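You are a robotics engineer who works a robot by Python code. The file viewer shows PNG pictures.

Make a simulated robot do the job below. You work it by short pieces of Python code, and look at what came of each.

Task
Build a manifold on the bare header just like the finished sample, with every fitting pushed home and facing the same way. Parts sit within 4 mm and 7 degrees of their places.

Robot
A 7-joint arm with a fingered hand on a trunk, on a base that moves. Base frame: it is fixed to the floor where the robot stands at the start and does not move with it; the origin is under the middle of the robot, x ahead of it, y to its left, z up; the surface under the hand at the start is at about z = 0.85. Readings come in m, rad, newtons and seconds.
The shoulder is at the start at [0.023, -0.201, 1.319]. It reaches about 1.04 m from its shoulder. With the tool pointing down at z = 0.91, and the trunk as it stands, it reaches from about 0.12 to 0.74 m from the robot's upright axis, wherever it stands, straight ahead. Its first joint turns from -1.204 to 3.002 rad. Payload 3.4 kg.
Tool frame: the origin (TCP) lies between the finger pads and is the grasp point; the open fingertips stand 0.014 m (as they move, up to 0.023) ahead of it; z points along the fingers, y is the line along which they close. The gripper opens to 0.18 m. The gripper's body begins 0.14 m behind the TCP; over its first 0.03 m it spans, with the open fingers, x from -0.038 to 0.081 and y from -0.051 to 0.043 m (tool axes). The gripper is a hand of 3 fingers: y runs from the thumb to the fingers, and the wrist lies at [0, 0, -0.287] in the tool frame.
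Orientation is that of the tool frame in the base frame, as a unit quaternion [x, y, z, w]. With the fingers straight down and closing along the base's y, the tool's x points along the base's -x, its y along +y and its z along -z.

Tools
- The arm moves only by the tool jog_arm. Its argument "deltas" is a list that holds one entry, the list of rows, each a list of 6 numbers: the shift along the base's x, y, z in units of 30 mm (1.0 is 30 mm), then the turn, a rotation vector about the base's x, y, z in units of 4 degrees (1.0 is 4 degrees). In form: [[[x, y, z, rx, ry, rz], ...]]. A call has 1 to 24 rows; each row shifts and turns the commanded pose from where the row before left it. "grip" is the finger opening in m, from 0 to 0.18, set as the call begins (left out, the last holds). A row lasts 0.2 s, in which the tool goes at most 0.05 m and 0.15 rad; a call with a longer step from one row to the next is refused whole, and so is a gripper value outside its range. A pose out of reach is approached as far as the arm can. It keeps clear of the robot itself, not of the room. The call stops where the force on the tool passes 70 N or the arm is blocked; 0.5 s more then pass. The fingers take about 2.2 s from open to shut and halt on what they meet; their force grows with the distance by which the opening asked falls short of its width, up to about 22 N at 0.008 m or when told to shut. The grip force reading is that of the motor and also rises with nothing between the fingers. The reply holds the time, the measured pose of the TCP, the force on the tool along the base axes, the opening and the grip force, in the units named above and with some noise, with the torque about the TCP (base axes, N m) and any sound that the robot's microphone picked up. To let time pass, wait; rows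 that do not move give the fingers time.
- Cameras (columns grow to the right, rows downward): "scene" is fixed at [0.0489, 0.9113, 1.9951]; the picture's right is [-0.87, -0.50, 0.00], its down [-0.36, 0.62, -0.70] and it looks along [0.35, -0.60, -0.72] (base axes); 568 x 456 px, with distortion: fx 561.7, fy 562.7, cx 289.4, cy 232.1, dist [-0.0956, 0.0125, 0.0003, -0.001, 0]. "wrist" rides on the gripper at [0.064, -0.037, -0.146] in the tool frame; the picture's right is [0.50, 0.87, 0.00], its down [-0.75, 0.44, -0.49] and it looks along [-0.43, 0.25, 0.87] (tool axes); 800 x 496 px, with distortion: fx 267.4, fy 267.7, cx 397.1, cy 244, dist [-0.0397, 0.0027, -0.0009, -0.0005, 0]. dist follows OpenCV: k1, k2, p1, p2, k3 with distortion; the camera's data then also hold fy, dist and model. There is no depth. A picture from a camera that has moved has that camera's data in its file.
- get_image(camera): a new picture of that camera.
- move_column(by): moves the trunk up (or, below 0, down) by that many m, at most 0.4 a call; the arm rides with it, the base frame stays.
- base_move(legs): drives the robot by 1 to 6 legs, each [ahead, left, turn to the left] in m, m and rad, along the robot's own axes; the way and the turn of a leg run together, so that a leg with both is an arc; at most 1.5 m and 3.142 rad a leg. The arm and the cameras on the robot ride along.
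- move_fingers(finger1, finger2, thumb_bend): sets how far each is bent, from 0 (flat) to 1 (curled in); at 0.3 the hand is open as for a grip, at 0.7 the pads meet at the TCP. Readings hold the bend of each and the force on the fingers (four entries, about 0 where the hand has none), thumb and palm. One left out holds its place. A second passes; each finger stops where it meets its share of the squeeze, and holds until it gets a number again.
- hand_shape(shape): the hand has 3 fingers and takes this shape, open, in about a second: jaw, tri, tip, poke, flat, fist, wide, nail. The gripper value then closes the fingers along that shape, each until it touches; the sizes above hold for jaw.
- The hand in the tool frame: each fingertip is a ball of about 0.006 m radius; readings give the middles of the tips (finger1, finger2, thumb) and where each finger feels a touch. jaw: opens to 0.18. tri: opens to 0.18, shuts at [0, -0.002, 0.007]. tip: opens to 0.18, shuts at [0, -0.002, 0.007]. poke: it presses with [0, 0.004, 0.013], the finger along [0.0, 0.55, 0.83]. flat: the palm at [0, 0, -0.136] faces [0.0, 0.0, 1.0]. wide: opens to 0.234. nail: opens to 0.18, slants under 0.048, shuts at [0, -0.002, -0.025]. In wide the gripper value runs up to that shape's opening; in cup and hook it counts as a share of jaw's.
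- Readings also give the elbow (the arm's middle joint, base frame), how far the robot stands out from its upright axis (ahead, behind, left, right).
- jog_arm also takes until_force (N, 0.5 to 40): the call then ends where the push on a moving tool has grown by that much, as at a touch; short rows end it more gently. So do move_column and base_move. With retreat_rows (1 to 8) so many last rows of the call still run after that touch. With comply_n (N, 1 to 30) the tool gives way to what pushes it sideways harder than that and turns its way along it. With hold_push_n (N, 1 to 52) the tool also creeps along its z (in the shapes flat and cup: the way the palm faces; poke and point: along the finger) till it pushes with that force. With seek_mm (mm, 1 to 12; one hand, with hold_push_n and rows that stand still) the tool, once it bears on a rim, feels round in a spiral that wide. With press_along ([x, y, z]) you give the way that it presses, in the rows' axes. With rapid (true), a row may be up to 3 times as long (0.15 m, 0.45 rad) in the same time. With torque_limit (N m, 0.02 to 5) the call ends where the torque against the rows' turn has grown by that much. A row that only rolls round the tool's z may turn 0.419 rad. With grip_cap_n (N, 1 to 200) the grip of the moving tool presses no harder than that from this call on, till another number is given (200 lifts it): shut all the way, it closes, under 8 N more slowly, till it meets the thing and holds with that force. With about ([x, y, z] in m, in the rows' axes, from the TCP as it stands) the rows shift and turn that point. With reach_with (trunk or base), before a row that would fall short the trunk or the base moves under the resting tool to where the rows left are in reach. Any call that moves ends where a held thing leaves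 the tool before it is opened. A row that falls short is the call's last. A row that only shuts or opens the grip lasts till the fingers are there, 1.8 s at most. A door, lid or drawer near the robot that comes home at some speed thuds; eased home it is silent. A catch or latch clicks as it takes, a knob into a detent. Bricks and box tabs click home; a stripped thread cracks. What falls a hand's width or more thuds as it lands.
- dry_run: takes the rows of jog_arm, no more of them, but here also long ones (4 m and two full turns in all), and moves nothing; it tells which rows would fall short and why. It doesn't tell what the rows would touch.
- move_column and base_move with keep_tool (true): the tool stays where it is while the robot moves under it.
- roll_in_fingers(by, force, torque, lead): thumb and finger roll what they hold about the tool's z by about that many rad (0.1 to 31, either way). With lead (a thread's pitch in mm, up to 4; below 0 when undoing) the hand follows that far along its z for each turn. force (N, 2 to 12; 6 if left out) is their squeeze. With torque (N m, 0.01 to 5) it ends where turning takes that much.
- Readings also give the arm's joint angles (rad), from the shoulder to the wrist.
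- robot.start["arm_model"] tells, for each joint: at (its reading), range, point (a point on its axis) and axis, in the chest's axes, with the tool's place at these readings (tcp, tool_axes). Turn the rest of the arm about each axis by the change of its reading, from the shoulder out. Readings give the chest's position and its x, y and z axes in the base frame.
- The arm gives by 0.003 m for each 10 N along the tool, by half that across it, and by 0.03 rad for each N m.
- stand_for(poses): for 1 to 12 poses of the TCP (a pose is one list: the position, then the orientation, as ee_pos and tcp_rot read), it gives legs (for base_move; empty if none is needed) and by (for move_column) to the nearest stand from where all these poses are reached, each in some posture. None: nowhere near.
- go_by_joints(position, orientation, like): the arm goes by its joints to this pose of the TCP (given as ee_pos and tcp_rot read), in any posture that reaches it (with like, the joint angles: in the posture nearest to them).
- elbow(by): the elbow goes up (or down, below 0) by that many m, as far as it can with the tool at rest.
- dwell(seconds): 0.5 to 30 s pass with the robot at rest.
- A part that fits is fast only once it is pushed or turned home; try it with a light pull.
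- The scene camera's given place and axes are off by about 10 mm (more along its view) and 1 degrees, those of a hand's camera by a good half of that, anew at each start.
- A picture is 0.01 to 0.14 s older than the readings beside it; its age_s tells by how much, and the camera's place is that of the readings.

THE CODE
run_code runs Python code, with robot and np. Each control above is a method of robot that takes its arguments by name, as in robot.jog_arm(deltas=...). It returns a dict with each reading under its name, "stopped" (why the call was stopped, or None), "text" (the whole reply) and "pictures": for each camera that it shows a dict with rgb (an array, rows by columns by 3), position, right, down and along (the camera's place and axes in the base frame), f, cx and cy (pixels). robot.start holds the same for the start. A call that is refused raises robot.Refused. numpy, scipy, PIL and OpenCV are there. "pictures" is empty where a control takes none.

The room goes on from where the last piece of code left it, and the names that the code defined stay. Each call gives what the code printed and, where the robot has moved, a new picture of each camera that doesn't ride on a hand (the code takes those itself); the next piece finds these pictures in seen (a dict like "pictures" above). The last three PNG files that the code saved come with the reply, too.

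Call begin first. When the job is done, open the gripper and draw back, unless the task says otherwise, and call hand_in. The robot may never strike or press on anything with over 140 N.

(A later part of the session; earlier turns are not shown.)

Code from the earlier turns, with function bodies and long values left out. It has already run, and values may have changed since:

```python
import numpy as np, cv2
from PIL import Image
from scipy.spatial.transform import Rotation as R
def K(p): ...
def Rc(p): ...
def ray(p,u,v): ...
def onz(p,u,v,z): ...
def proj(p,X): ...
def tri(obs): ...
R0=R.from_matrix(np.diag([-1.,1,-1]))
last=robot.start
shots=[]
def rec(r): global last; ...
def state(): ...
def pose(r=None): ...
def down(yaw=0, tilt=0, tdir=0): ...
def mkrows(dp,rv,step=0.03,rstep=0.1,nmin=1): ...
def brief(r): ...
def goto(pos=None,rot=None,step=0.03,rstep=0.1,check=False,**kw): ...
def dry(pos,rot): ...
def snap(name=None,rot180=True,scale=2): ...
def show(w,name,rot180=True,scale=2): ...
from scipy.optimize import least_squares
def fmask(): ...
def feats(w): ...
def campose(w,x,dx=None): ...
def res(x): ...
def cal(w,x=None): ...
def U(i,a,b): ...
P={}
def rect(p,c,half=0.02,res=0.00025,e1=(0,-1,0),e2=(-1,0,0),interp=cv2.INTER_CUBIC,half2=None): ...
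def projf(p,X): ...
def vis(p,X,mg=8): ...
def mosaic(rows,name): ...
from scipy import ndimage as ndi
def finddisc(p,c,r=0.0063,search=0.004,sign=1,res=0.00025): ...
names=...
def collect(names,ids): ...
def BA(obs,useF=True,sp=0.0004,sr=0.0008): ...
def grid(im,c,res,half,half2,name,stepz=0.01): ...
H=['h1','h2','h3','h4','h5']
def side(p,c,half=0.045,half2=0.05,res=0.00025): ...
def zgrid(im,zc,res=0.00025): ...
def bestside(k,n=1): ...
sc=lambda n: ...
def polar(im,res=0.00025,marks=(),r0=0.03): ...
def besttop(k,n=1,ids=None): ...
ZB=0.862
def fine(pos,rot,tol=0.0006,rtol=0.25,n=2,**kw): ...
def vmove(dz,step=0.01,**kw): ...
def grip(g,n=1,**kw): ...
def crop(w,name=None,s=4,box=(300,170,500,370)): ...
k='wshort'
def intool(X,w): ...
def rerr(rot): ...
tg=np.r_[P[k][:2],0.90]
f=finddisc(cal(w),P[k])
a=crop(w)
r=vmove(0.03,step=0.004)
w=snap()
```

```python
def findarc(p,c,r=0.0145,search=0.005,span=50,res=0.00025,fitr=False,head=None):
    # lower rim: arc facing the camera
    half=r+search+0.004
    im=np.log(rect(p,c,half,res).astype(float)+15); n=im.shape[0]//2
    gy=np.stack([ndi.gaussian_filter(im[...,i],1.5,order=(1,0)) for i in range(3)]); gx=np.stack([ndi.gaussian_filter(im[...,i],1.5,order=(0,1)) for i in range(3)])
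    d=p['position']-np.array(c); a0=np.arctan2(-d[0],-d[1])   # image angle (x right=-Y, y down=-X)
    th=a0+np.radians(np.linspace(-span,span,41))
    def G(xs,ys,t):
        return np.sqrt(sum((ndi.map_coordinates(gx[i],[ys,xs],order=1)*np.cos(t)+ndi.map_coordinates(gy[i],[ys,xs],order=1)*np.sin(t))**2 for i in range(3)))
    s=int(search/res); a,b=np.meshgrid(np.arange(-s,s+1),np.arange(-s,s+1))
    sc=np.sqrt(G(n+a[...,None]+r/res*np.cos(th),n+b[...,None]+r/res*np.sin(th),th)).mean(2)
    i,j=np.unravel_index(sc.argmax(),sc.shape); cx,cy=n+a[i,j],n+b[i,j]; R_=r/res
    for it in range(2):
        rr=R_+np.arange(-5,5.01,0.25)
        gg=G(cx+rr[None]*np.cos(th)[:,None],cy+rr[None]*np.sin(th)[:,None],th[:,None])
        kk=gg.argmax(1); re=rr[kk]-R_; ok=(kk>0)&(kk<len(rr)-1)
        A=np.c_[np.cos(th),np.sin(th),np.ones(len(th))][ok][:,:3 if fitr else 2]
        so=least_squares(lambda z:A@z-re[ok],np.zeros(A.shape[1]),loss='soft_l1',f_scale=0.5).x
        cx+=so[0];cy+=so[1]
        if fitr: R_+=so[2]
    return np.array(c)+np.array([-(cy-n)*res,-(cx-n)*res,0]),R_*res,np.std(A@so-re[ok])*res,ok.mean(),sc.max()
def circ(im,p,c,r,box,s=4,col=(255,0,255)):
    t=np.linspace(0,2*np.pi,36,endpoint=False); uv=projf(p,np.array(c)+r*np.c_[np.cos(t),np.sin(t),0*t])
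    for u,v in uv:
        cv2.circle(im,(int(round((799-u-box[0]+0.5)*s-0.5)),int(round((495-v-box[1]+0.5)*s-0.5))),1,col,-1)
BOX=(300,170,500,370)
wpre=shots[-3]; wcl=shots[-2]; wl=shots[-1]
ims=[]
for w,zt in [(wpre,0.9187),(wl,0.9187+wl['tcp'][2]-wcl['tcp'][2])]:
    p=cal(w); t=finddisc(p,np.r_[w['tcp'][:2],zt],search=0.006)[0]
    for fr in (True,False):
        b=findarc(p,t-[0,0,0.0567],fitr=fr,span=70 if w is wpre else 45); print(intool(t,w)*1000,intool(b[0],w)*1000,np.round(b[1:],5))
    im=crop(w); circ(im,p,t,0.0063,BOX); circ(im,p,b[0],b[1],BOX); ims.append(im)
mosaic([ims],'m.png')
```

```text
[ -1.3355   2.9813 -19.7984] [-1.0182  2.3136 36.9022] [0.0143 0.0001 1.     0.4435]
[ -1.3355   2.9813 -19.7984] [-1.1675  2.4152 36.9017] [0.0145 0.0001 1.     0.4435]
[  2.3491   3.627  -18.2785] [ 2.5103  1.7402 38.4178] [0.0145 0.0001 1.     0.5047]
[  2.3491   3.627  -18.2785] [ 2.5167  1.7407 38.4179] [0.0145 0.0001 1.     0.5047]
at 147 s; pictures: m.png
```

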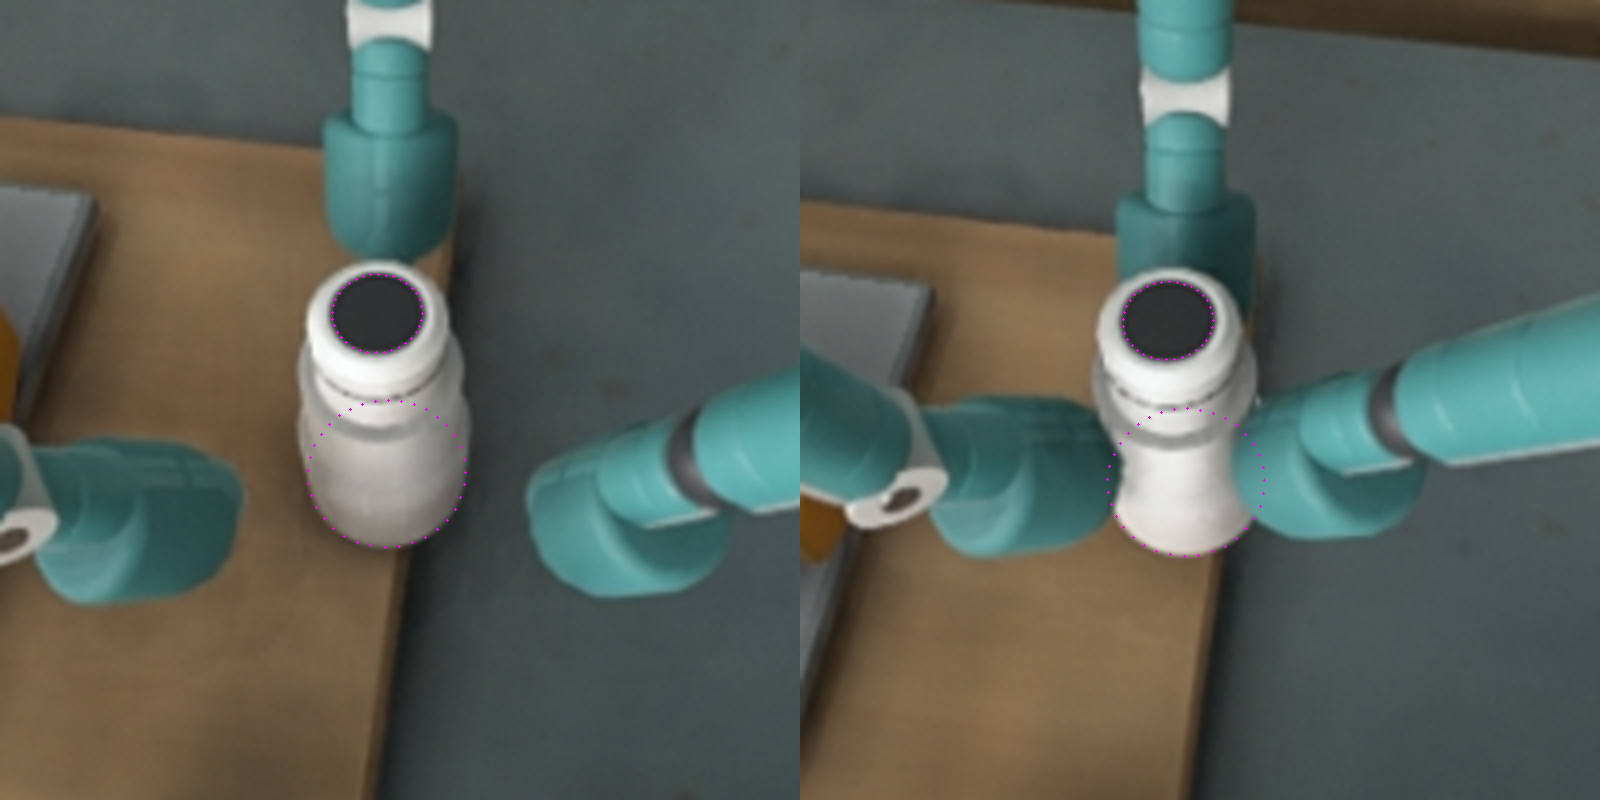

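```python
A=np.array([intool(w['position'],w)*1000 for w in shots]); print(A[-12:]); print(A.mean(0),A.std(0))
B=np.array([(R.from_quat(w['quat']).inv()*R.from_matrix(Rc(w))).as_rotvec() for w in shots]); print(np.degrees(B.std(0)))
for w in (wcl,wl): 
    p=cal(w); t=finddisc(p,np.r_[w['tcp'][:2],w['tcp'][2]+0.0183],search=0.006); print(w['tcp'],w['position'],w['right'],w['along'],t,intool(t[0],w),projf(p,t[0]))
```

```text
[[  62.7565  -37.7415 -145.7728]
 [  63.4096  -36.2723 -146.7261]
 [  63.5989  -36.5329 -147.0185]
 [  63.8148  -37.6324 -144.8024]
 [  62.2599  -37.4005 -145.54  ]
 [  63.1593  -34.85   -145.835 ]
 [  62.5808  -35.0526 -144.3359]
 [  64.6466  -34.6822 -146.7429]
 [  61.8902  -37.7382 -145.368 ]
 [  62.2231  -35.6552 -146.2986]
 [  63.2451  -37.2847 -145.6982]
 [  64.8989  -35.8134 -145.686 ]]
[  63.2245  -36.7937 -145.371 ] [0.8968 1.1426 0.7771]
[0.0926 0.1034 0.0864]
[ 0.7272 -0.3605  0.9004] [ 0.6542 -0.362   1.0463] [-0.0014  1.      0.0043] [ 0.4914  0.0045 -0.8709] (array([ 0.7278, -0.3585,  0.9187]), np.float64(0.006488648300213705), np.float64(8.967275587060274e-05), np.float64(1.0), np.float64(0.460133242948509)) [ 0.0006  0.0021 -0.0183] [[407.8095 245.7942]]
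[ 0.7277 -0.3617  0.9306] [ 0.654  -0.3611  1.0765] [-0.0021  1.      0.006 ] [ 0.4921  0.0064 -0.8705] (array([ 0.7275, -0.3575,  0.9489]), np.float64(0.006505385984539117), np.float64(8.646269327917814e-05), np.float64(1.0), np.float64(0.45826753098906226)) [ 0.0023  0.0036 -0.0183] [[407.4695 245.4911]]
at 147 s; pictures: none, as the robot has not moved
```

```python
CT=A.mean(0)/1000; CR=R.from_rotvec(B).mean()
def fuse(w):
    if 'fused' in w: return w
    q1=R.from_quat(w['quat']); q2=R.from_matrix(Rc(w))*CR.inv(); q=R.concatenate([q1,q2]).mean()
    t=(w['tcp']+w['position']-q2.apply(CT))/2
    w['tcp_read']=w['tcp']; w['tcp']=t; w['quat']=q.as_quat(); w['position']=t+q.apply(CT)
    w['right'],w['down'],w['along']=(q*CR).as_matrix().T; w['fused']=True
    return w
for w in shots: fuse(w)
_snap=snap
def snap(name=None,**kw): return fuse(_snap(name,**kw))
for k_ in H: pass
obs=collect(names,range(len(shots)-4))
x,pts=BA(obs,sp=0.0004,sr=0.0006)
print({k_:np.round((pts[k_]-P[k_])*1000,1) for k_ in pts})
held=dict(k='wshort',L=0.0567,ztop=0.9187-wcl['tcp'][2])
def inhand(w,draw=True,span=45,rb=0.0145,rt=0.0063):
    p=cal(w); q=R.from_quat(w['quat'])
    t0=w['tcp']+q.apply(held.get('t',[0,0,-held['ztop']]))
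    t=finddisc(p,t0,r=rt,search=0.006)
    b=findarc(p,t[0]-[0,0,held['L']],r=rb,span=span)
    held['t']=intool(t[0],w); held['b']=intool(b[0],w)
    ax=t[0]-b[0]
    print('top',held['t']*1000,'r',round(t[1]*1000,2),'bot',held['b']*1000,'q',np.round([t[2]*1000,b[2]*1000,b[3],b[4]],2),'tilt xy deg',np.degrees(ax[:2]/ax[2]))
    im=crop(w); circ(im,p,t[0],rt,BOX); circ(im,p,b[0],rb,BOX)
    return im
inhand(wcl);inhand(wl)
goto([0.727,-0.361,1.02],down(-30),step=0.015)
goto(np.r_[P['h1'][:2],1.02],down(-30),step=0.015)
w=snap(); im=inhand(w); f=finddisc(cal(w),P['h1'],r=0.0068); print(f,P['h1'],w['tcp']); circ(im,cal(w),f[0],0.0068,BOX)
Image.fromarray(im).save('m.png')
```

```text
rot [-0.3174  0.125  -0.5554] t [-3.2643  0.0964 -3.0257] sd [0.0247 0.0247 0.0305] [0.174  0.5312 0.8382] rms px 0.07232943886830721
pose noise [0.2928 0.4555 0.5566 0.848  0.9182 0.9475]
{'bcoup': array([-0.6, -0. ,  1.2]), 'filter': array([-0.6,  0.2,  1.3]), 'gcoup': array([-0.6,  0.3,  1.4]), 'glong': array([-0.5,  0.1,  1.4]), 'hex': array([-0.7,  0. ,  1.3]), 'orange': array([-0.6,  0.1,  1.3]), 'strainer': array([-0.7,  0.1,  1.2]), 'union': array([-0.7,  0.2,  1.4]), 'vblack': array([-0.4,  0.2,  1.4]), 'vblue': array([-0.6, -0.1,  1.2]), 'vgreen': array([-0.6,  0.3,  1.4]), 'vred': array([-0.4,  0. ,  1.4]), 'vyellow': array([-0.5,  0.2,  1.4]), 'wlong': array([-0.7,  0.1,  1.3]), 'wshort': array([-0.6,  0.3,  1.4])}
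top [  0.8962   2.511  -18.0713] r 6.48 bot [ 1.0066  0.2413 38.6232] q [0.1  0.06 1.   0.46] tilt xy deg [1.3595 1.6679]
top [  0.9633   2.2371 -18.0721] r 6.49 bot [ 1.1632  0.2829 38.622 ] q [0.09 0.05 1.   0.5 ] tilt xy deg [1.2553 1.2975]
top [  0.5995   1.8208 -18.0757] r 6.51 bot [ 1.3049  0.1552 38.6211] q [0.07 0.08 1.   0.59] tilt xy deg [1.5589 0.7377]
(array([ 0.7344, -0.2529,  0.9206]), np.float64(0.006630102620961876), np.float64(0.0003662366425081296), np.float64(0.875), np.float64(0.22033756213124078)) [ 0.7351 -0.2532  0.9206] [ 0.7355 -0.2536  1.02  ]
at 152 s; pictures: scene, m.png
```

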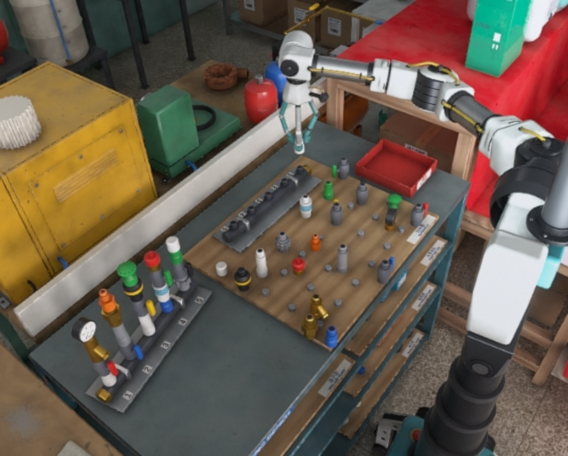

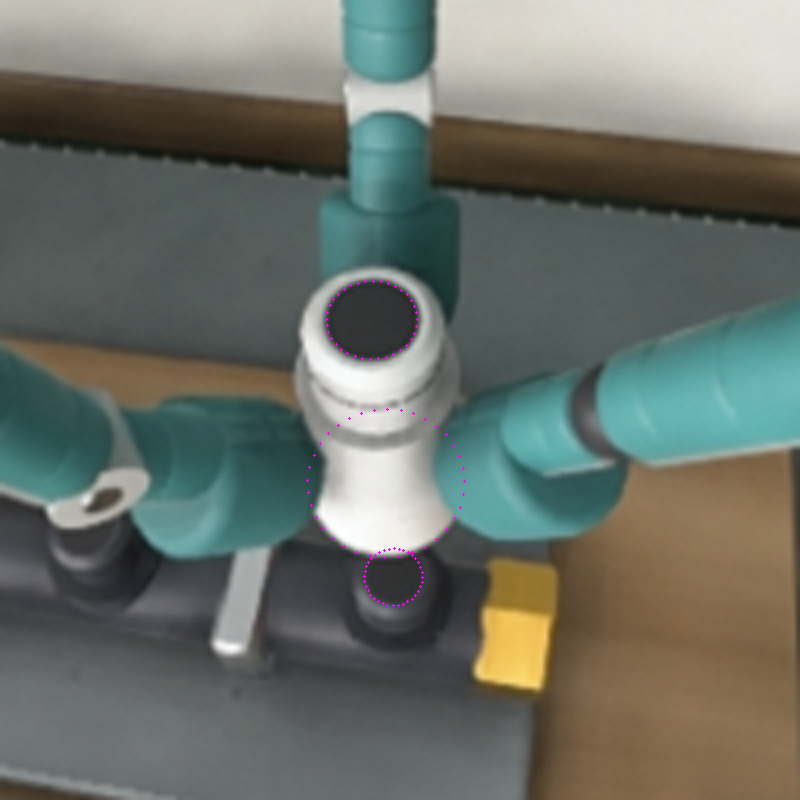

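```python
XC=x.copy(); XC[3:]+=0.00135*np.array([0,-0.49,0.87])
for k_ in pts: P[k_]=pts[k_]-[0,0,0.00135]
for k_ in H+['reg']: P[k_]=P[k_]+[-0.0005,0.0002,0]
def botw(w): return w['tcp']+R.from_quat(w['quat']).apply(held['b'])
def rel(d,rv=(0,0,0),step=0.01,nmin=1,**kw):
    return rec(robot.jog_arm(deltas=[mkrows(np.array(d,float),np.array(rv,float),step,nmin=nmin)],**kw))
def mf():
    r=state(); return np.array(r['mean force'])
w=snap(); inhand(w)
tgt=P['h1']
d=tgt+[0,0,0.005]-botw(w); print(d)
rel(d,step=0.008)
for i in range(3):
    w=snap(); d=tgt+[0,0,0.005]-botw(w); print('err',d*1000)
    if np.hypot(*d[:2])<0.0008: break
    rel([d[0]*0.6,d[1]*0.6,0],nmin=2)
a=inhand(w)
for i in range(14):
    r=rel([0,0,-0.0015],until_force=6); f=mf(); print(np.round((pose()[0]-tgt)*1000,1),f,last['ft_torque'],r['stopped'],[l for l in r['text'].split('\n') if 'sound' in l or 'hear' in l])
    if f[2]>6 or r['stopped']: break
w=snap(); print(last['text'])
mosaic([[a,crop(w)]],'m.png')
```

```text
top [  0.6262   0.5378 -18.0816] r 6.5 bot [ 1.4363  0.2631 38.6222] q [0.07 0.09 1.   0.6 ] tilt xy deg [ 0.95   -0.5334]
[ 0.0002 -0.0005 -0.0557]
err [0.9344 0.0682 1.1463]
err [ 0.864  -0.0437  1.0383]
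err [-1.5028  0.6961  0.3311]
top [  0.5949   1.0317 -18.08  ] r 6.51 bot [ 1.3747  0.5888 38.623 ] q [0.07 0.07 1.   0.6 ] tilt xy deg [ 1.0376 -0.3025]
[ 1.7 -1.4 41.6] [-0.09 -0.29 -0.27] [0.0, 0.01, 0.01] None []
[ 1.4 -1.  39.8] [ 0.2  -0.1  -0.25] [0.01, 0.03, 0.01] None []
[ 0.8 -1.4 38.5] [-0.04 -0.11  0.2 ] [0.02, 0.01, -0.01] None []
[ 1.8 -0.6 37.2] [-0.3  -0.02 -0.07] [0.0, -0.01, 0.02] None []
[ 1.4 -2.4 35.7] [0.05 0.24 0.  ] [0.02, 0.0, 0.0] None []
[ 1.8 -1.5 33.1] [-0.56  0.6   0.42] [0.02, 0.03, 0.0] None []
[ 2.  -0.4 33.3] [-0.7  -0.09  0.18] [-0.03, 0.03, 0.01] None []
[ 1.9 -1.  30.4] [-0.46 -0.07 -0.08] [0.04, 0.01, 0.01] None []
[ 1.2 -1.1 29.9] [-0.06  0.    0.04] [-0.02, -0.01, 0.0] None []
[ 0.4 -1.5 27.2] [-0.87 -0.86  0.34] [0.0, 0.05, 0.02] None []
[ 0.9 -1.4 26.2] [-0.68  0.12 -0.2 ] [0.02, 0.03, -0.02] None []
[ 0.3  0.2 24.9] [-0.6  -0.54 -0.22] [0.01, -0.01, 0.01] None []
[ 1.4 -1.8 23.1] [-0.77 -0.98  0.15] [0.0, 0.02, -0.04] None []
[ 0.5 -2.2 22.8] [-1.77 -1.81  2.09] [-0.06, 0.04, 0.02] None []
t: 180.1
ee_pos: [0.7352, -0.255, 0.9433]
tcp_rot: [0.258, 0.966, 0.002, -0.002]
wrist_force: [-0.8, -1.7, 1.5]
mean force: [-1.06, -1.92, 1.37]
ft_torque: [0.03, 0.0, 0.0]
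opening: 0.0209
gripper_force: 21.8
shape: jaw
bend: [0.65, 0.67, 0.65]
finger forces: [21.8, 18.5, 0.0, 0.0, 23.5, 0.0]
fingertips: [[0.015, 0.0094, 0.0065], [-0.0116, 0.0073, 0.0058], [0.0001, -0.0148, 0.0058]]
touch: [[0.0123, 0.0073, 0.0072], [-0.0103, 0.0057, 0.0054], [-0.0007, -0.0108, 0.0063]]
joint angles: [1.347, 0.742, -1.351, 1.087, 1.389, -1.545, -0.721]
elbow: [0.3675, -0.2719, 1.2504]
trunk travel left (down, up): [-0.421, 0.122]
robot x, y, heading: [0.0437, 0.1708, -0.003]
stands out: [0.759, 0.282, 0.251, 0.519]
chest position: [0.0515, 0.1616, 1.3142]
chest axes: [[0.9999, -0.0014, -0.0127], [0.0014, 1.0, 0.0054], [0.0127, -0.0054, 0.9999]]
at 180 s; pictures: scene, m.png
```

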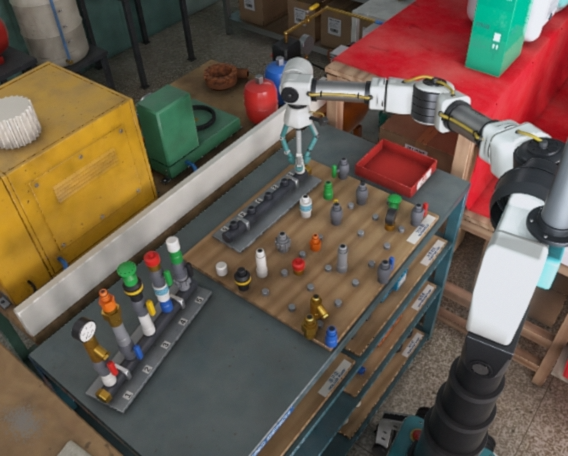

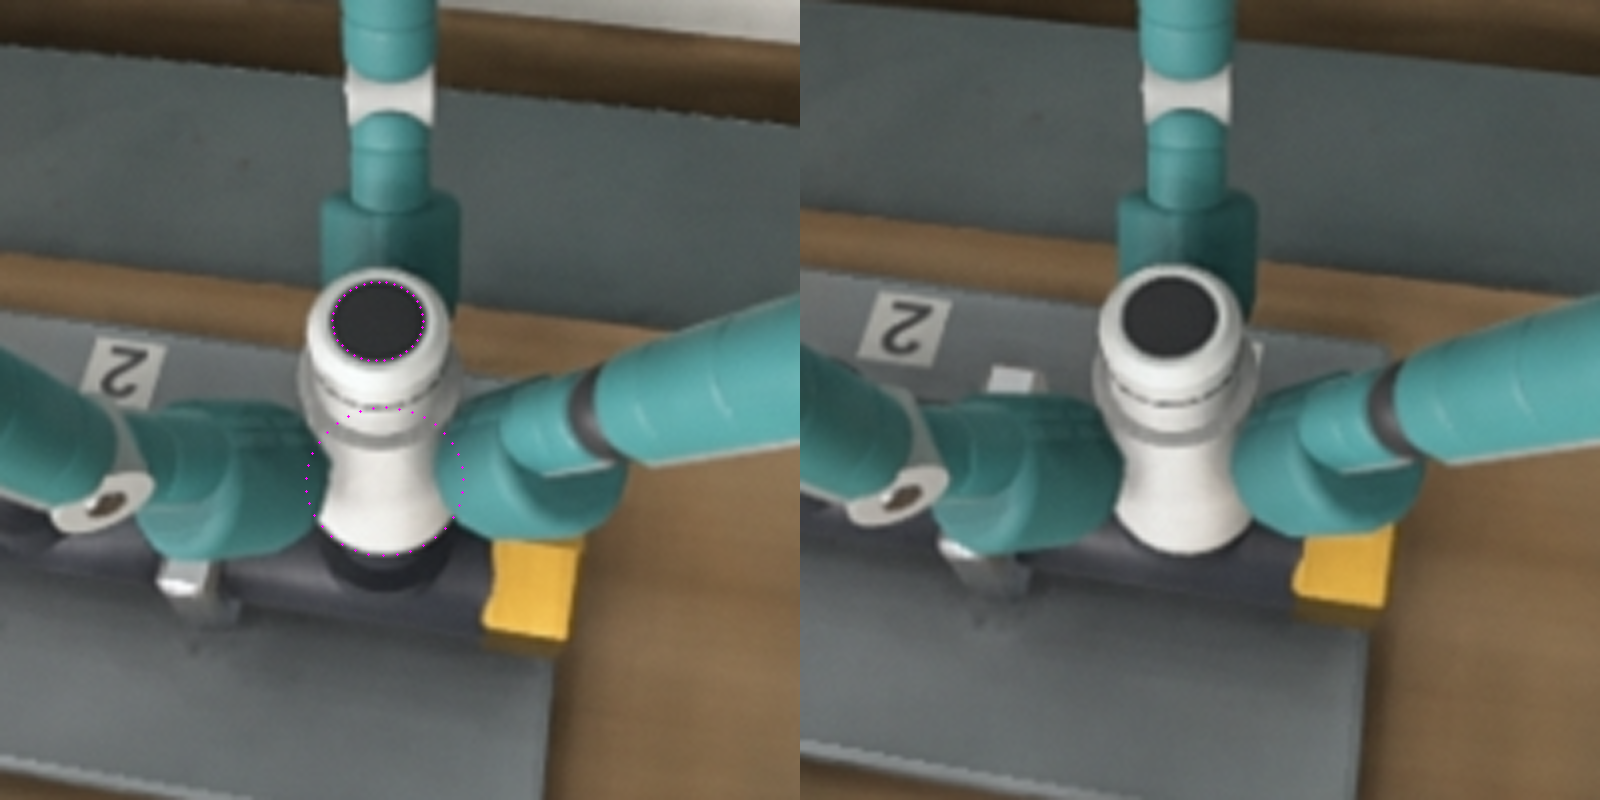

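```python
KNOWN=set(robot.start.keys())|{'mean force','touch',"joints allow a turn about the tool's z of"}
def extra(r): return {k:v for k,v in r.items() if k not in KNOWN}
for i in range(12):
    r=rel([0,0,-0.001]); e=extra(r); f=mf(); print(np.round((pose()[0]-tgt)*1000,1),f,last['ft_torque'],r['stopped'],e,extra(last),last['gripper_force'],np.round(np.array(last['fingertips'])[:,2]*1000,1))
    if f[2]>22 or r['stopped']: break
w=snap(); print(last['text'])
mosaic([[crop(w)]],'m.png')
```

```text
[ 0.3 -2.  22.5] [-0.69 -1.91  3.15] [0.02, 0.02, 0.0] None {} {} 22.2 [6.5 5.8 6.5]
[ 0.3 -2.  22.4] [-0.56 -1.75  3.02] [-0.01, 0.03, 0.02] None {} {} 22.2 [6.5 5.8 6. ]
[ 0.2 -2.3 22.3] [-1.9  -1.8   5.73] [0.01, 0.02, -0.01] None {'heard': 'snap'} {} 21.7 [6.6 5.8 6. ]
[ 1.5 -1.7 22.4] [-2.16 -2.02  7.16] [0.01, 0.04, 0.0] None {} {} 21.7 [6.6 5.8 6. ]
[ 1.7 -1.5 22.3] [-2.21 -2.24  8.28] [0.01, 0.05, -0.01] None {} {} 22.3 [6.9 5.8 6. ]
[ 1.7 -1.7 22.2] [-2.04 -0.18 10.55] [-0.02, 0.03, -0.02] None {} {} 21.5 [6.9 5.8 6. ]
[ 1.7 -1.6 22. ] [-2.71 -0.92 12.59] [0.0, 0.05, 0.0] None {} {} 22.4 [6.9 5.8 6. ]
[ 0.5 -1.2 21.2] [-1.69 -1.19 14.14] [-0.01, 0.03, -0.01] None {} {} 21.7 [6.9 5.8 6. ]
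[ 0.6 -1.3 21.1] [-2.57 -0.37 15.43] [0.04, 0.03, -0.02] None {} {} 22.0 [6.9 5.8 6. ]
[ 0.5 -1.3 20.9] [-2.12 -1.41 17.68] [0.03, 0.04, -0.01] None {} {} 21.5 [6.1 5.8 6. ]
[ 1.3 -0.  20. ] [-3.83 -1.65 18.81] [0.05, 0.05, 0.03] None {} {} 21.9 [5.9 5.8 6. ]
[ 1.3 -0.  19.9] [-2.13 -2.06 18.49] [0.05, 0.04, 0.02] None {} {} 22.1 [5.9 5.8 6. ]
t: 196.7
ee_pos: [0.7359, -0.253, 0.9405]
tcp_rot: [0.258, 0.966, 0.003, 0.001]
wrist_force: [-2.2, -1.7, 19.4]
mean force: [-2.49, -1.66, 19.04]
ft_torque: [0.03, 0.05, 0.02]
opening: 0.0234
gripper_force: 22.5
shape: jaw
bend: [0.66, 0.67, 0.65]
finger forces: [24.4, 22.3, 0.1, 0.1, 26.5, 0.0]
fingertips: [[0.0147, 0.0085, 0.0059], [-0.0117, 0.007, 0.0058], [-0.0006, -0.0145, 0.006]]
touch: [[0.0127, 0.0065, 0.0065], [-0.0079, 0.006, 0.0059], [0.0007, -0.012, 0.0057]]
joint angles: [1.34, 0.735, -1.346, 1.068, 1.386, -1.534, -0.735]
elbow: [0.3666, -0.2685, 1.2515]
trunk travel left (down, up): [-0.421, 0.122]
robot x, y, heading: [0.0437, 0.1708, -0.003]
stands out: [0.759, 0.283, 0.251, 0.515]
chest position: [0.0487, 0.164, 1.3134]
chest axes: [[1.0, -0.0014, -0.0099], [0.0014, 1.0, 0.0034], [0.0099, -0.0034, 0.9999]]
at 197 s; pictures: scene, m.png
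```

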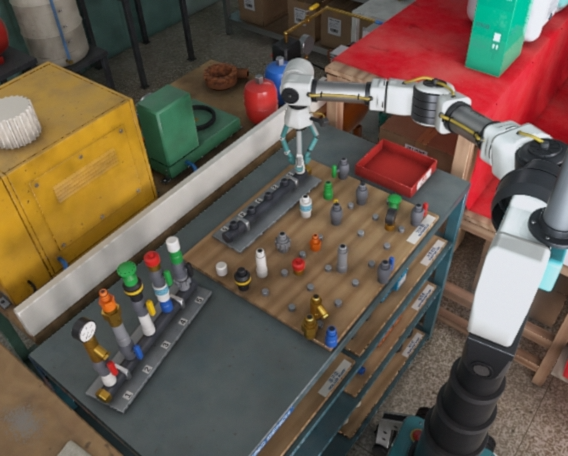

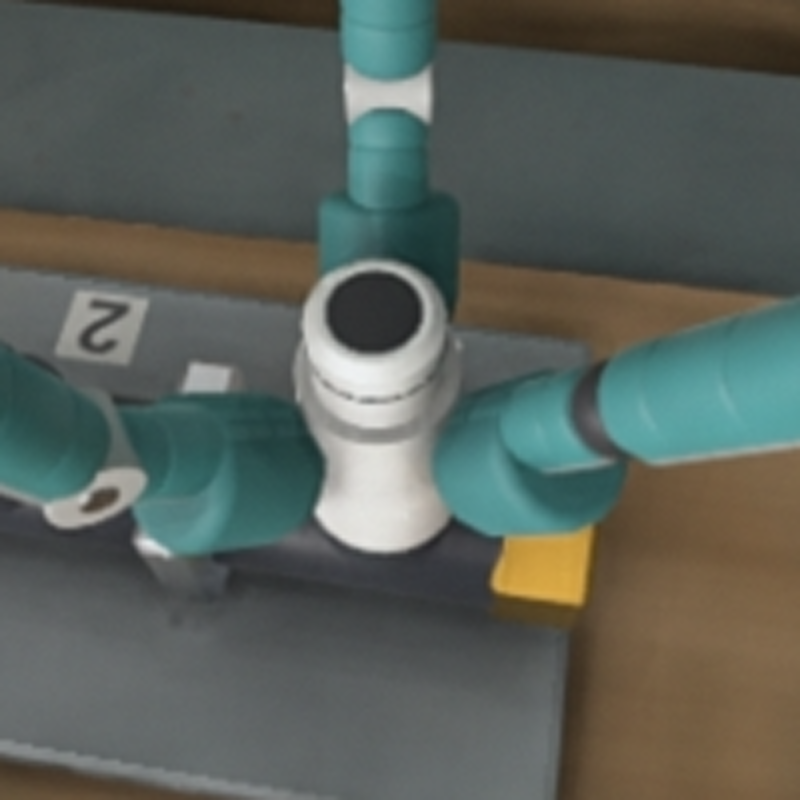

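```python
r=rel([0,0,0.007],step=0.002); print(mf())
for i in range(8):
    r=rel([0,0,0.001]); e=extra(r); f=mf(); print(np.round((pose()[0]-tgt)*1000,1),f,e)
    if f[2]<-3: break
rel([0,0,-0.0015]); print(mf())
r=grip(0.05); print(brief(r),extra(r))
w=snap(); a=crop(w)
vmove(0.06,step=0.01)
w=snap(); f=finddisc(cal(w),P['h1']+[0,0,0.0405]); print(f,P['h1'])
mosaic([[a,crop(w)]],'m.png')
```

```text
[-0.89 -1.55  8.05]
[ 0.5 -2.1 21.1] [-0.81 -1.24  7.53] {}
[ 0.6 -2.1 21.3] [-1.27 -1.33  6.05] {}
[ 0.6 -2.1 21.4] [-0.3  -1.62  4.42] {}
[ 0.7 -2.  21.5] [-1.03 -2.04  2.39] {}
[ 1.3 -0.7 22.3] [ 0.33 -1.07  0.46] {}
[ 1.5 -0.6 22.4] [-0.65 -0.74  0.01] {}
[ 1.4 -0.7 22.5] [-0.05 -0.84 -2.35] {}
[ 1.4 -0.9 22.6] [ 0.14  0.14 -4.92] {}
[-0.42  0.52 -4.02]
t=207.9 pos=[ 0.7354 -0.2537  0.9451] F=[0.0, 0.1, -0.1] T=[0.01, 0.02, -0.02] op=0.0495 gf=0.2 stop=None {}
(array([ 0.7355, -0.2532,  0.9611]), np.float64(0.006378366144165816), np.float64(7.018846391247294e-05), np.float64(1.0), np.float64(0.4360066090502552)) [ 0.7346 -0.253   0.9206]
at 211 s; pictures: scene, m.png
```

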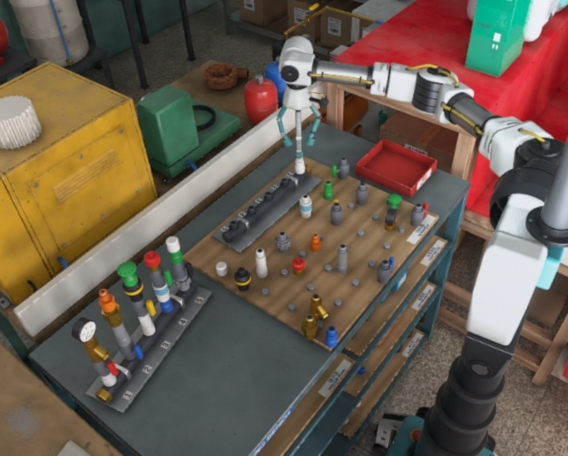

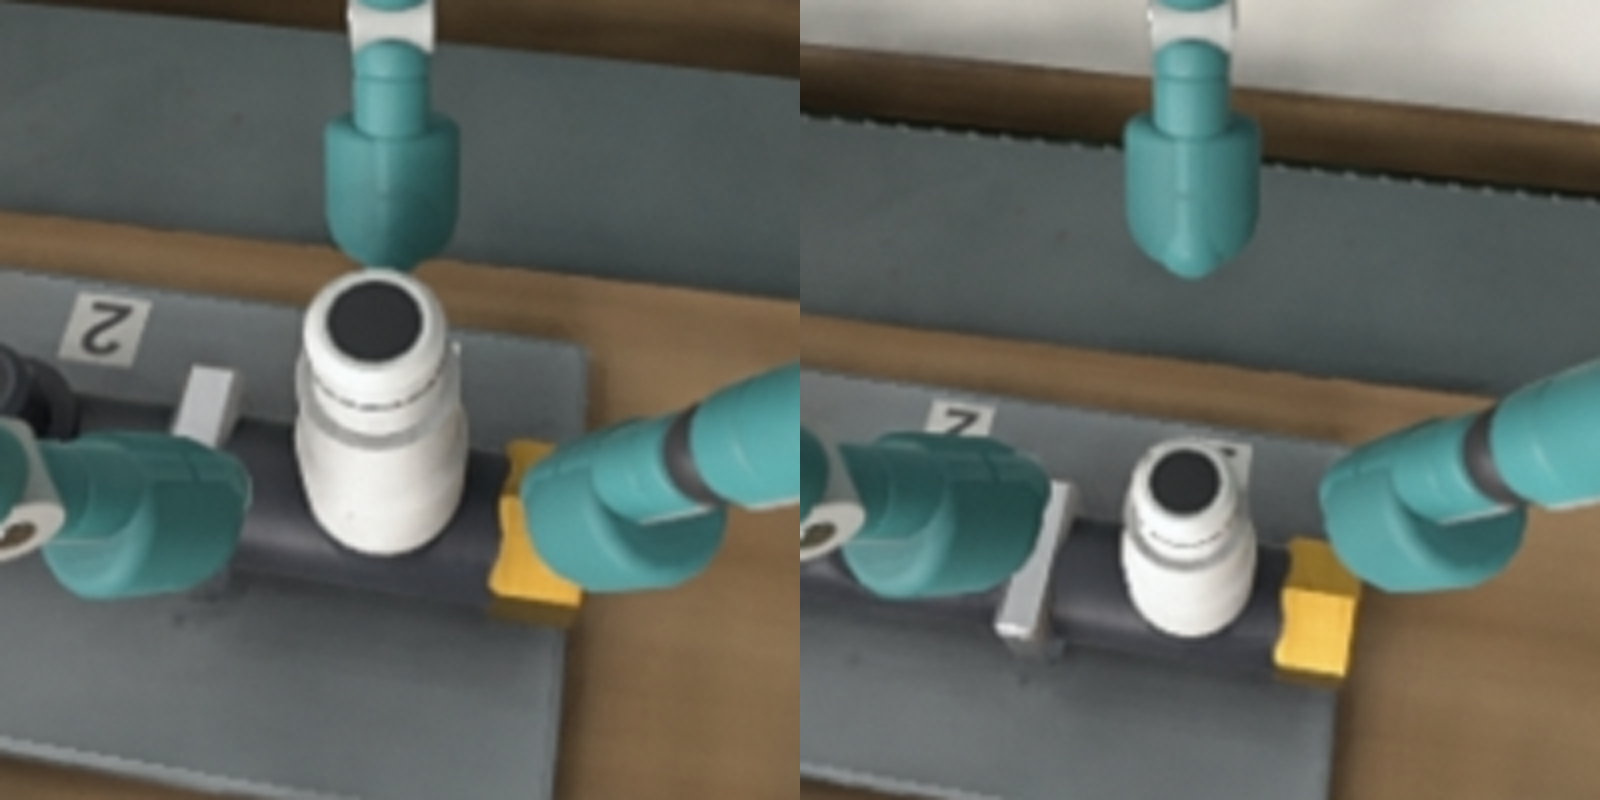

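```python
SP_=0.015
LEN={k_:P[k_][2]-ZB for k_ in names}; LEN.update(reg=0.0697,cap=0.027,vent=0.0455,sprk=0.046,gauge=0.066)
P['reg'][2]=0.9317
STACK={n:[] for n in range(1,6)}; STACK[1]=['wshort']
def topz(n): return 0.9206+sum(LEN[a]-SP_ for a in STACK[n])
def port(n): return np.r_[P['h%d'%n][:2],topz(n)]
def clearz(): return max(0.955,max(topz(n) for n in STACK))
def yawof(q=None):
    q=q or pose()[1]
    return (q*R0.inv()).as_euler('zyx',degrees=True)[0]
def travel(xy,z,yaw,step=0.03,**kw):
    # turns the short way through yaw=-30 side (joint 7 range)
    p,q=pose(); y0=yawof(q)
    y0=(y0+210)%360-210
    n=max(1,int(np.ceil(abs(yaw-y0)/120)))
    for i in range(1,n+1):
        r=goto(p+(np.r_[xy,z]-p)*i/n,down(y0+(yaw-y0)*i/n),step=step,**kw)
        if r['stopped']: raise RuntimeError(r['stopped'])
    if np.linalg.norm(pose()[0]-np.r_[xy,z])>0.008: raise RuntimeError('short '+r['text'])
def centre(k,yaw,z,rt=0.0063,tol=0.001,n=3,disc=True):
    for i in range(n):
        w=snap(); c=P[k]
        if disc:
            f=finddisc(cal(w),P[k],r=rt)
            if f and f[2]<0.0004 and np.linalg.norm(f[0]-P[k])<0.003: c=(f[0]*2+P[k])/3
            else: print('disc not found',f)
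        d=np.r_[c[:2],z]-w['tcp']; rv=(down(yaw)*R.from_quat(w['quat']).inv()).as_rotvec()
        print(' centre err',np.round(d*1000,1),np.round(np.degrees(rv),1))
        if (np.hypot(*d[:2])<tol and abs(d[2])<0.0015) or i==n-1: break
        rel(d*0.7,rv*0.7,nmin=2)
    return w
def approach(k,yaw,zg,op=0.05,rt=0.0063,disc=True):
    global held
    z0=max(pose()[0][2],clearz()+0.045)
    if pose()[0][2]<z0-0.002: vmove(z0-pose()[0][2],step=0.015)
    travel(P[k][:2],z0,yaw,grip=op)
    zh=ZB+LEN[k]+0.03
    goto(np.r_[P[k][:2],zh],down(yaw),step=0.02)
    centre(k,yaw,zh,rt,tol=0.0015,n=2,disc=disc)
    r=vmove(ZB+zg-pose()[0][2],step=0.005,until_force=3)
    if r['stopped']: raise RuntimeError(r['text'])
    w=centre(k,yaw,ZB+zg,rt,disc=disc)
    held=dict(k=k,L=LEN[k],ztop=ZB+LEN[k]-w['tcp'][2],rt=rt,wpre=w)
    return crop(w)
def close_lift(lift=0.035,cap=200):
    r=grip(0.0,grip_cap_n=cap); print('closed',brief(r),r['finger forces'],extra(r))
    r=vmove(0.02,step=0.003); print('lift',brief(r),extra(r))
    if r['stopped']: raise RuntimeError(r['text'])
    r=vmove(lift-0.02,step=0.008)
    w=snap(); print(brief(last),last['finger forces'],last['mean force'],extra(r))
    return w
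a=approach('bcoup',34,0.038,op=0.046)
w=close_lift()
b=inhand(w)
mosaic([[a,b]],'m.png')
```

```text
centre err [-0.4 -0.   2.2] [-0.2  0.1  0.2]
 centre err [ 0.1 -0.3  0. ] [-0.1  0.1  0.2]
 centre err [-0.5 -0.2  0.8] [-0.2  0.1  0.2]
closed t=224.3 pos=[0.381  0.2254 0.8995] F=[-0.8, -0.6, -0.4] T=[-0.01, 0.04, 0.02] op=0.0204 gf=15.2 stop=None [15.1, 13.3, 0.0, 0.0, 15.8, 0.0] {}
lift t=226.2 pos=[0.3802 0.2256 0.9198] F=[1.1, -1.0, -0.1] T=[0.02, -0.06, 0.01] op=0.0204 gf=15.0 stop=None {}
t=227.9 pos=[0.3802 0.2259 0.9347] F=[-0.6, -0.6, -0.2] T=[0.0, -0.01, 0.02] op=0.0206 gf=15.4 stop=None [17.0, 13.8, 0.0, 0.0, 17.3, 0.0] [-0.27, -0.28, -0.26] {}
top [  0.5333   3.1233 -19.3216] r 6.85 bot [ 0.0234  2.1192 37.1791] q [0.28 0.24 0.98 0.36] tilt xy deg [-0.6994  0.4681]
at 228 s; pictures: scene, m.png
```

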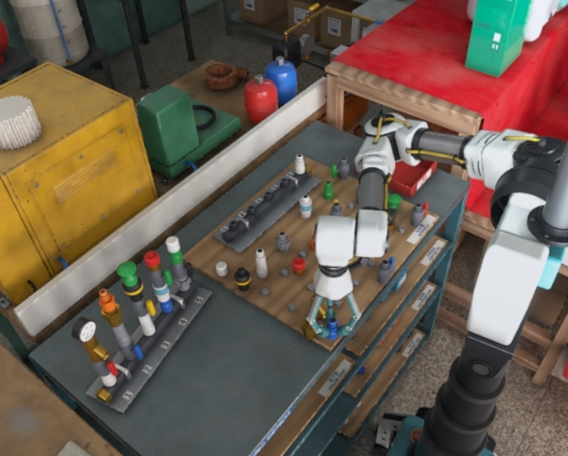

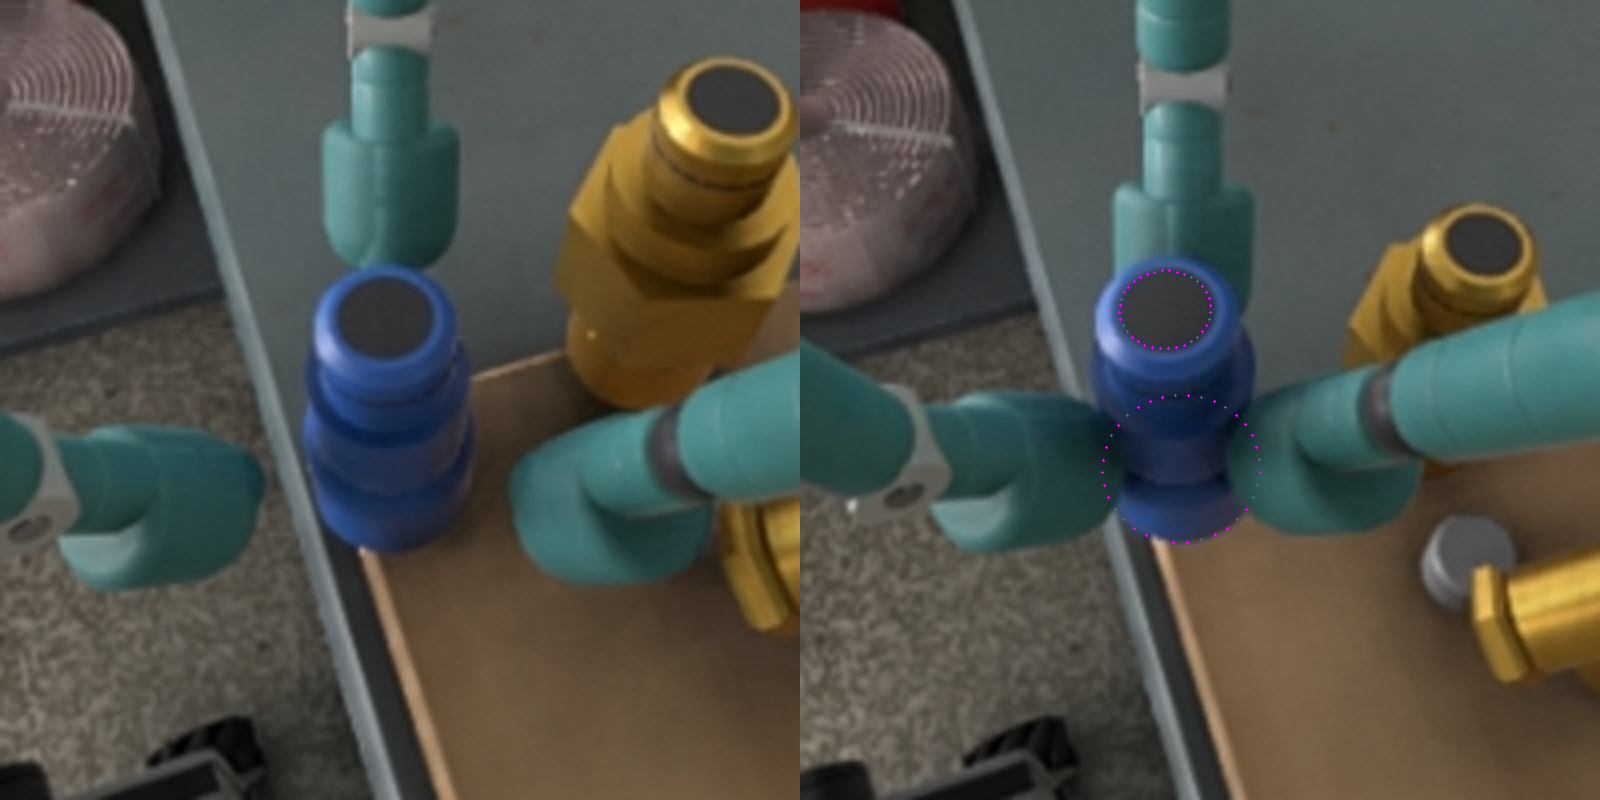

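```python
def finddisc(p,c,r=0.0063,search=0.004,sign=1,res=0.00025):
    half=r+search+0.003
    rgb=np.log(rect(p,c,half,res).astype(float)+15); n=rgb.shape[0]//2
    im=rgb.max(2)
    gy=ndi.gaussian_filter(im,1.5,order=(1,0)); gx=ndi.gaussian_filter(im,1.5,order=(0,1))
    s=int(search/res); th=np.linspace(0,2*np.pi,48,endpoint=False)
    a,b=np.meshgrid(np.arange(-s,s+1),np.arange(-s,s+1))
    xs=n+a[...,None]+r/res*np.cos(th); ys=n+b[...,None]+r/res*np.sin(th)
    g=sign*(ndi.map_coordinates(gx,[ys,xs],order=1)*np.cos(th)+ndi.map_coordinates(gy,[ys,xs],order=1)*np.sin(th))
    sc=(np.sign(g)*np.sqrt(np.abs(g))).mean(2)
    i,j=np.unravel_index(sc.argmax(),sc.shape); cx,cy=n+a[i,j],n+b[i,j]
    for it in range(2):
        rr=r/res+np.arange(-6,6.01,0.25)
        xs=cx+rr[None]*np.cos(th)[:,None]; ys=cy+rr[None]*np.sin(th)[:,None]
        gg=sign*(ndi.map_coordinates(gx,[ys,xs],order=1)*np.cos(th)[:,None]+ndi.map_coordinates(gy,[ys,xs],order=1)*np.sin(th)[:,None])
        k=gg.argmax(1); re=rr[k]; ok=(k>0)&(k<len(rr)-1)
        if ok.sum()<20: return None
        A=np.c_[np.cos(th),np.sin(th),np.ones(48)][ok]
        so=least_squares(lambda z:A@z-re[ok],[0,0,r/res],loss='soft_l1',f_scale=0.5).x
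        cx+=so[0];cy+=so[1]
    return np.array(c)+np.array([-(cy-n)*res,-(cx-n)*res,0]),so[2]*res,np.std(A@so-re[ok])*res,ok.mean(),sc.max()
def carry(n,yaw,gap=0.062):
    dzb=held['L']-held['ztop']
    z0=max(clearz()+0.03+dzb,topz(n)+gap+dzb)
    r=vmove(z0-pose()[0][2],step=0.015)
    if r['stopped']: raise RuntimeError(r['text'])
    travel(port(n)[:2]-down(yaw).apply(held['b'])[:2],z0,yaw,step=0.02)
    if z0>topz(n)+gap+dzb+0.003: vmove(topz(n)+gap+dzb-z0,step=0.01)
    return snap()
def seetarget(w,n,im=None):
    f=finddisc(cal(w),port(n),r=0.0068 if not STACK[n] else 0.0064)
    print('target',None if f is None else (np.round((f[0]-port(n))*1000,1),np.round(f[1:],4)))
    if im is not None and f: circ(im,cal(w),f[0],0.0064,BOX)
    return f
def align(n,gap=0.005,tgt=None,rot=None,tol=0.0009):
    tgt=port(n) if tgt is None else tgt
    w=snap(); d=tgt+[0,0,gap]-botw(w)
    rel([d[0],d[1],0],nmin=2)
    r=rel([0,0,d[2]],step=0.005,until_force=3)
    if r['stopped']: raise RuntimeError(r['text'])
    for i in range(4):
        w=snap(); d=tgt+[0,0,gap]-botw(w); print(' align err',np.round(d*1000,1))
        if np.hypot(*d[:2])<tol or i==3: break
        rel([d[0]*0.55,d[1]*0.55,0],nmin=2)
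    return w
def depth(n): 
    p,q=pose(); return (topz(n)-(p+q.apply(held['b']))[2])*1000
def slide(n,to=0.010):
    r=rel([0,0,-(to-depth(n)/1000)],step=0.002,until_force=3); e=extra(r); f=mf()
    print('slide depth',round(depth(n),1),'F',f,'T',last['ft_torque'],r['stopped'],e)
    return r
def push(n,fmax=12,steps=16):
    heard=[]
    for i in range(steps):
        r=rel([0,0,-0.0015]); e=extra(r); f=mf(); e.update(extra(last))
        if e: heard.append(e)
        print('  push',round(depth(n),1),f,e or '')
        if r['stopped'] or f[2]>fmax or (heard and f[2]>7): break
    return heard
def pulltest(n,lim=3):
    d0=depth(n); f=mf()
    rel([0,0,max(0,f[2])*0.0005],step=0.002); ok=False
    for i in range(7):
        f=mf()
        if f[2]<-lim: ok=True;break
        rel([0,0,0.0012])
    print('pull',ok,f,'depth',round(d0,1),'->',round(depth(n),1))
    rel([0,0,-0.0015])
    return ok
def release(n,op=0.05,up=None):
    r=grip(op); e=extra(r)
    w=snap(); a=crop(w)
    STACK[n].append(held['k'])
    r=vmove(up or (topz(n)+0.04-pose()[0][2]),step=0.006,until_force=4)
    print('released',brief(r),e,extra(r))
    w=snap(); 
    return a,w
w=carry(4,-30); a=inhand(w); seetarget(w,4,a)
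w=align(4); b=inhand(w)
slide(4)
mosaic([[a,crop(snap())]],'m.png')
```

```text
goto off by [ 0.0026 -0.0028 -0.0012] 0.499138559042364
top [ -0.0466   2.128  -19.3151] r 6.6 bot [-0.3106  1.905  37.1949] q [0.07 0.18 0.98 0.34] tilt xy deg [-0.4432  0.6518]
target (array([ 0.7, -0.1,  0. ]), array([0.0069, 0.0004, 0.9583, 0.2148]))
 align err [ 0.4 -0.8 -0.3]
top [ -0.8271   2.0315 -19.3151] r 6.58 bot [-0.5631  1.4362 37.1912] q [0.05 0.33 0.95 0.44] tilt xy deg [0.5656 0.4238]
slide depth 10.2 F [ 0.22 -0.1  -0.23] T [-0.03, -0.02, 0.04] None {}
at 245 s; pictures: scene, m.png
```

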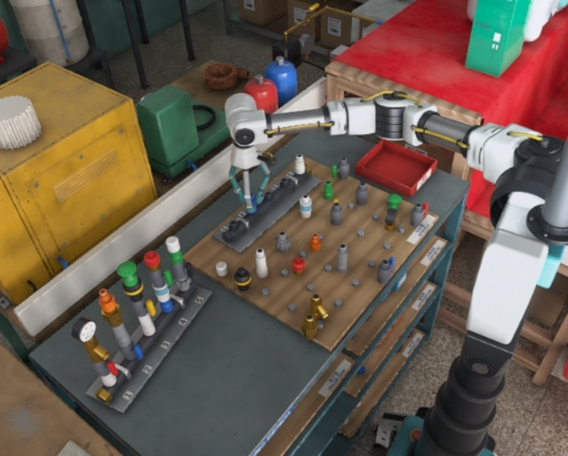

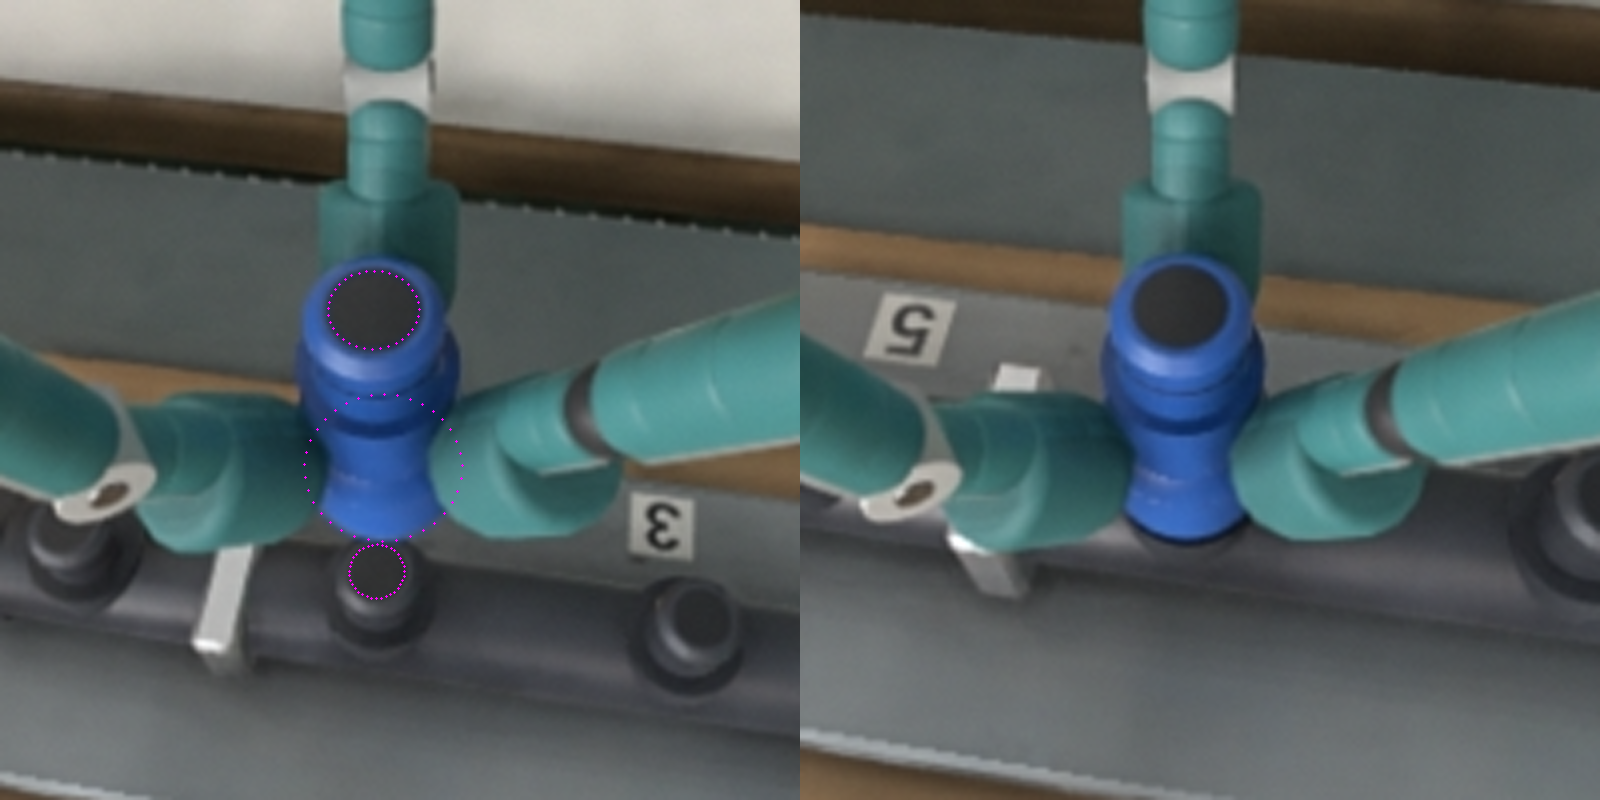

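```python
h=push(4)
if h and pulltest(4):
    a,w=release(4); f=seetarget(w,4); mosaic([[a,crop(w)]],'m.png')
```

```text
push 10.3 [-0.02 -0.12 -0.17] 
  push 13.5 [ 0.28 -0.61  0.17] 
  push 13.9 [ 0.2  -0.57 -0.64] 
  push 14.7 [ 0.91 -0.29  1.73] 
  push 15.1 [ 0.72 -0.71  3.12] 
  push 15.2 [ 1.03 -1.02  4.7 ] {'heard': 'snap'}
  push 16.3 [ 0.65 -1.38  8.48] 
pull True [ 2.81 -0.51 -3.07] depth 16.3 -> 15.4
released t=267.1 pos=[ 0.7659 -0.0295  1.0023] F=[0.1, -0.2, 1.1] T=[0.03, 0.01, 0.0] op=0.0495 gf=0.1 stop=None {} {}
target (array([0.8, 0.6, 0. ]), array([0.0064, 0.0001, 1.    , 0.3237]))
at 268 s; pictures: scene, m.png
```

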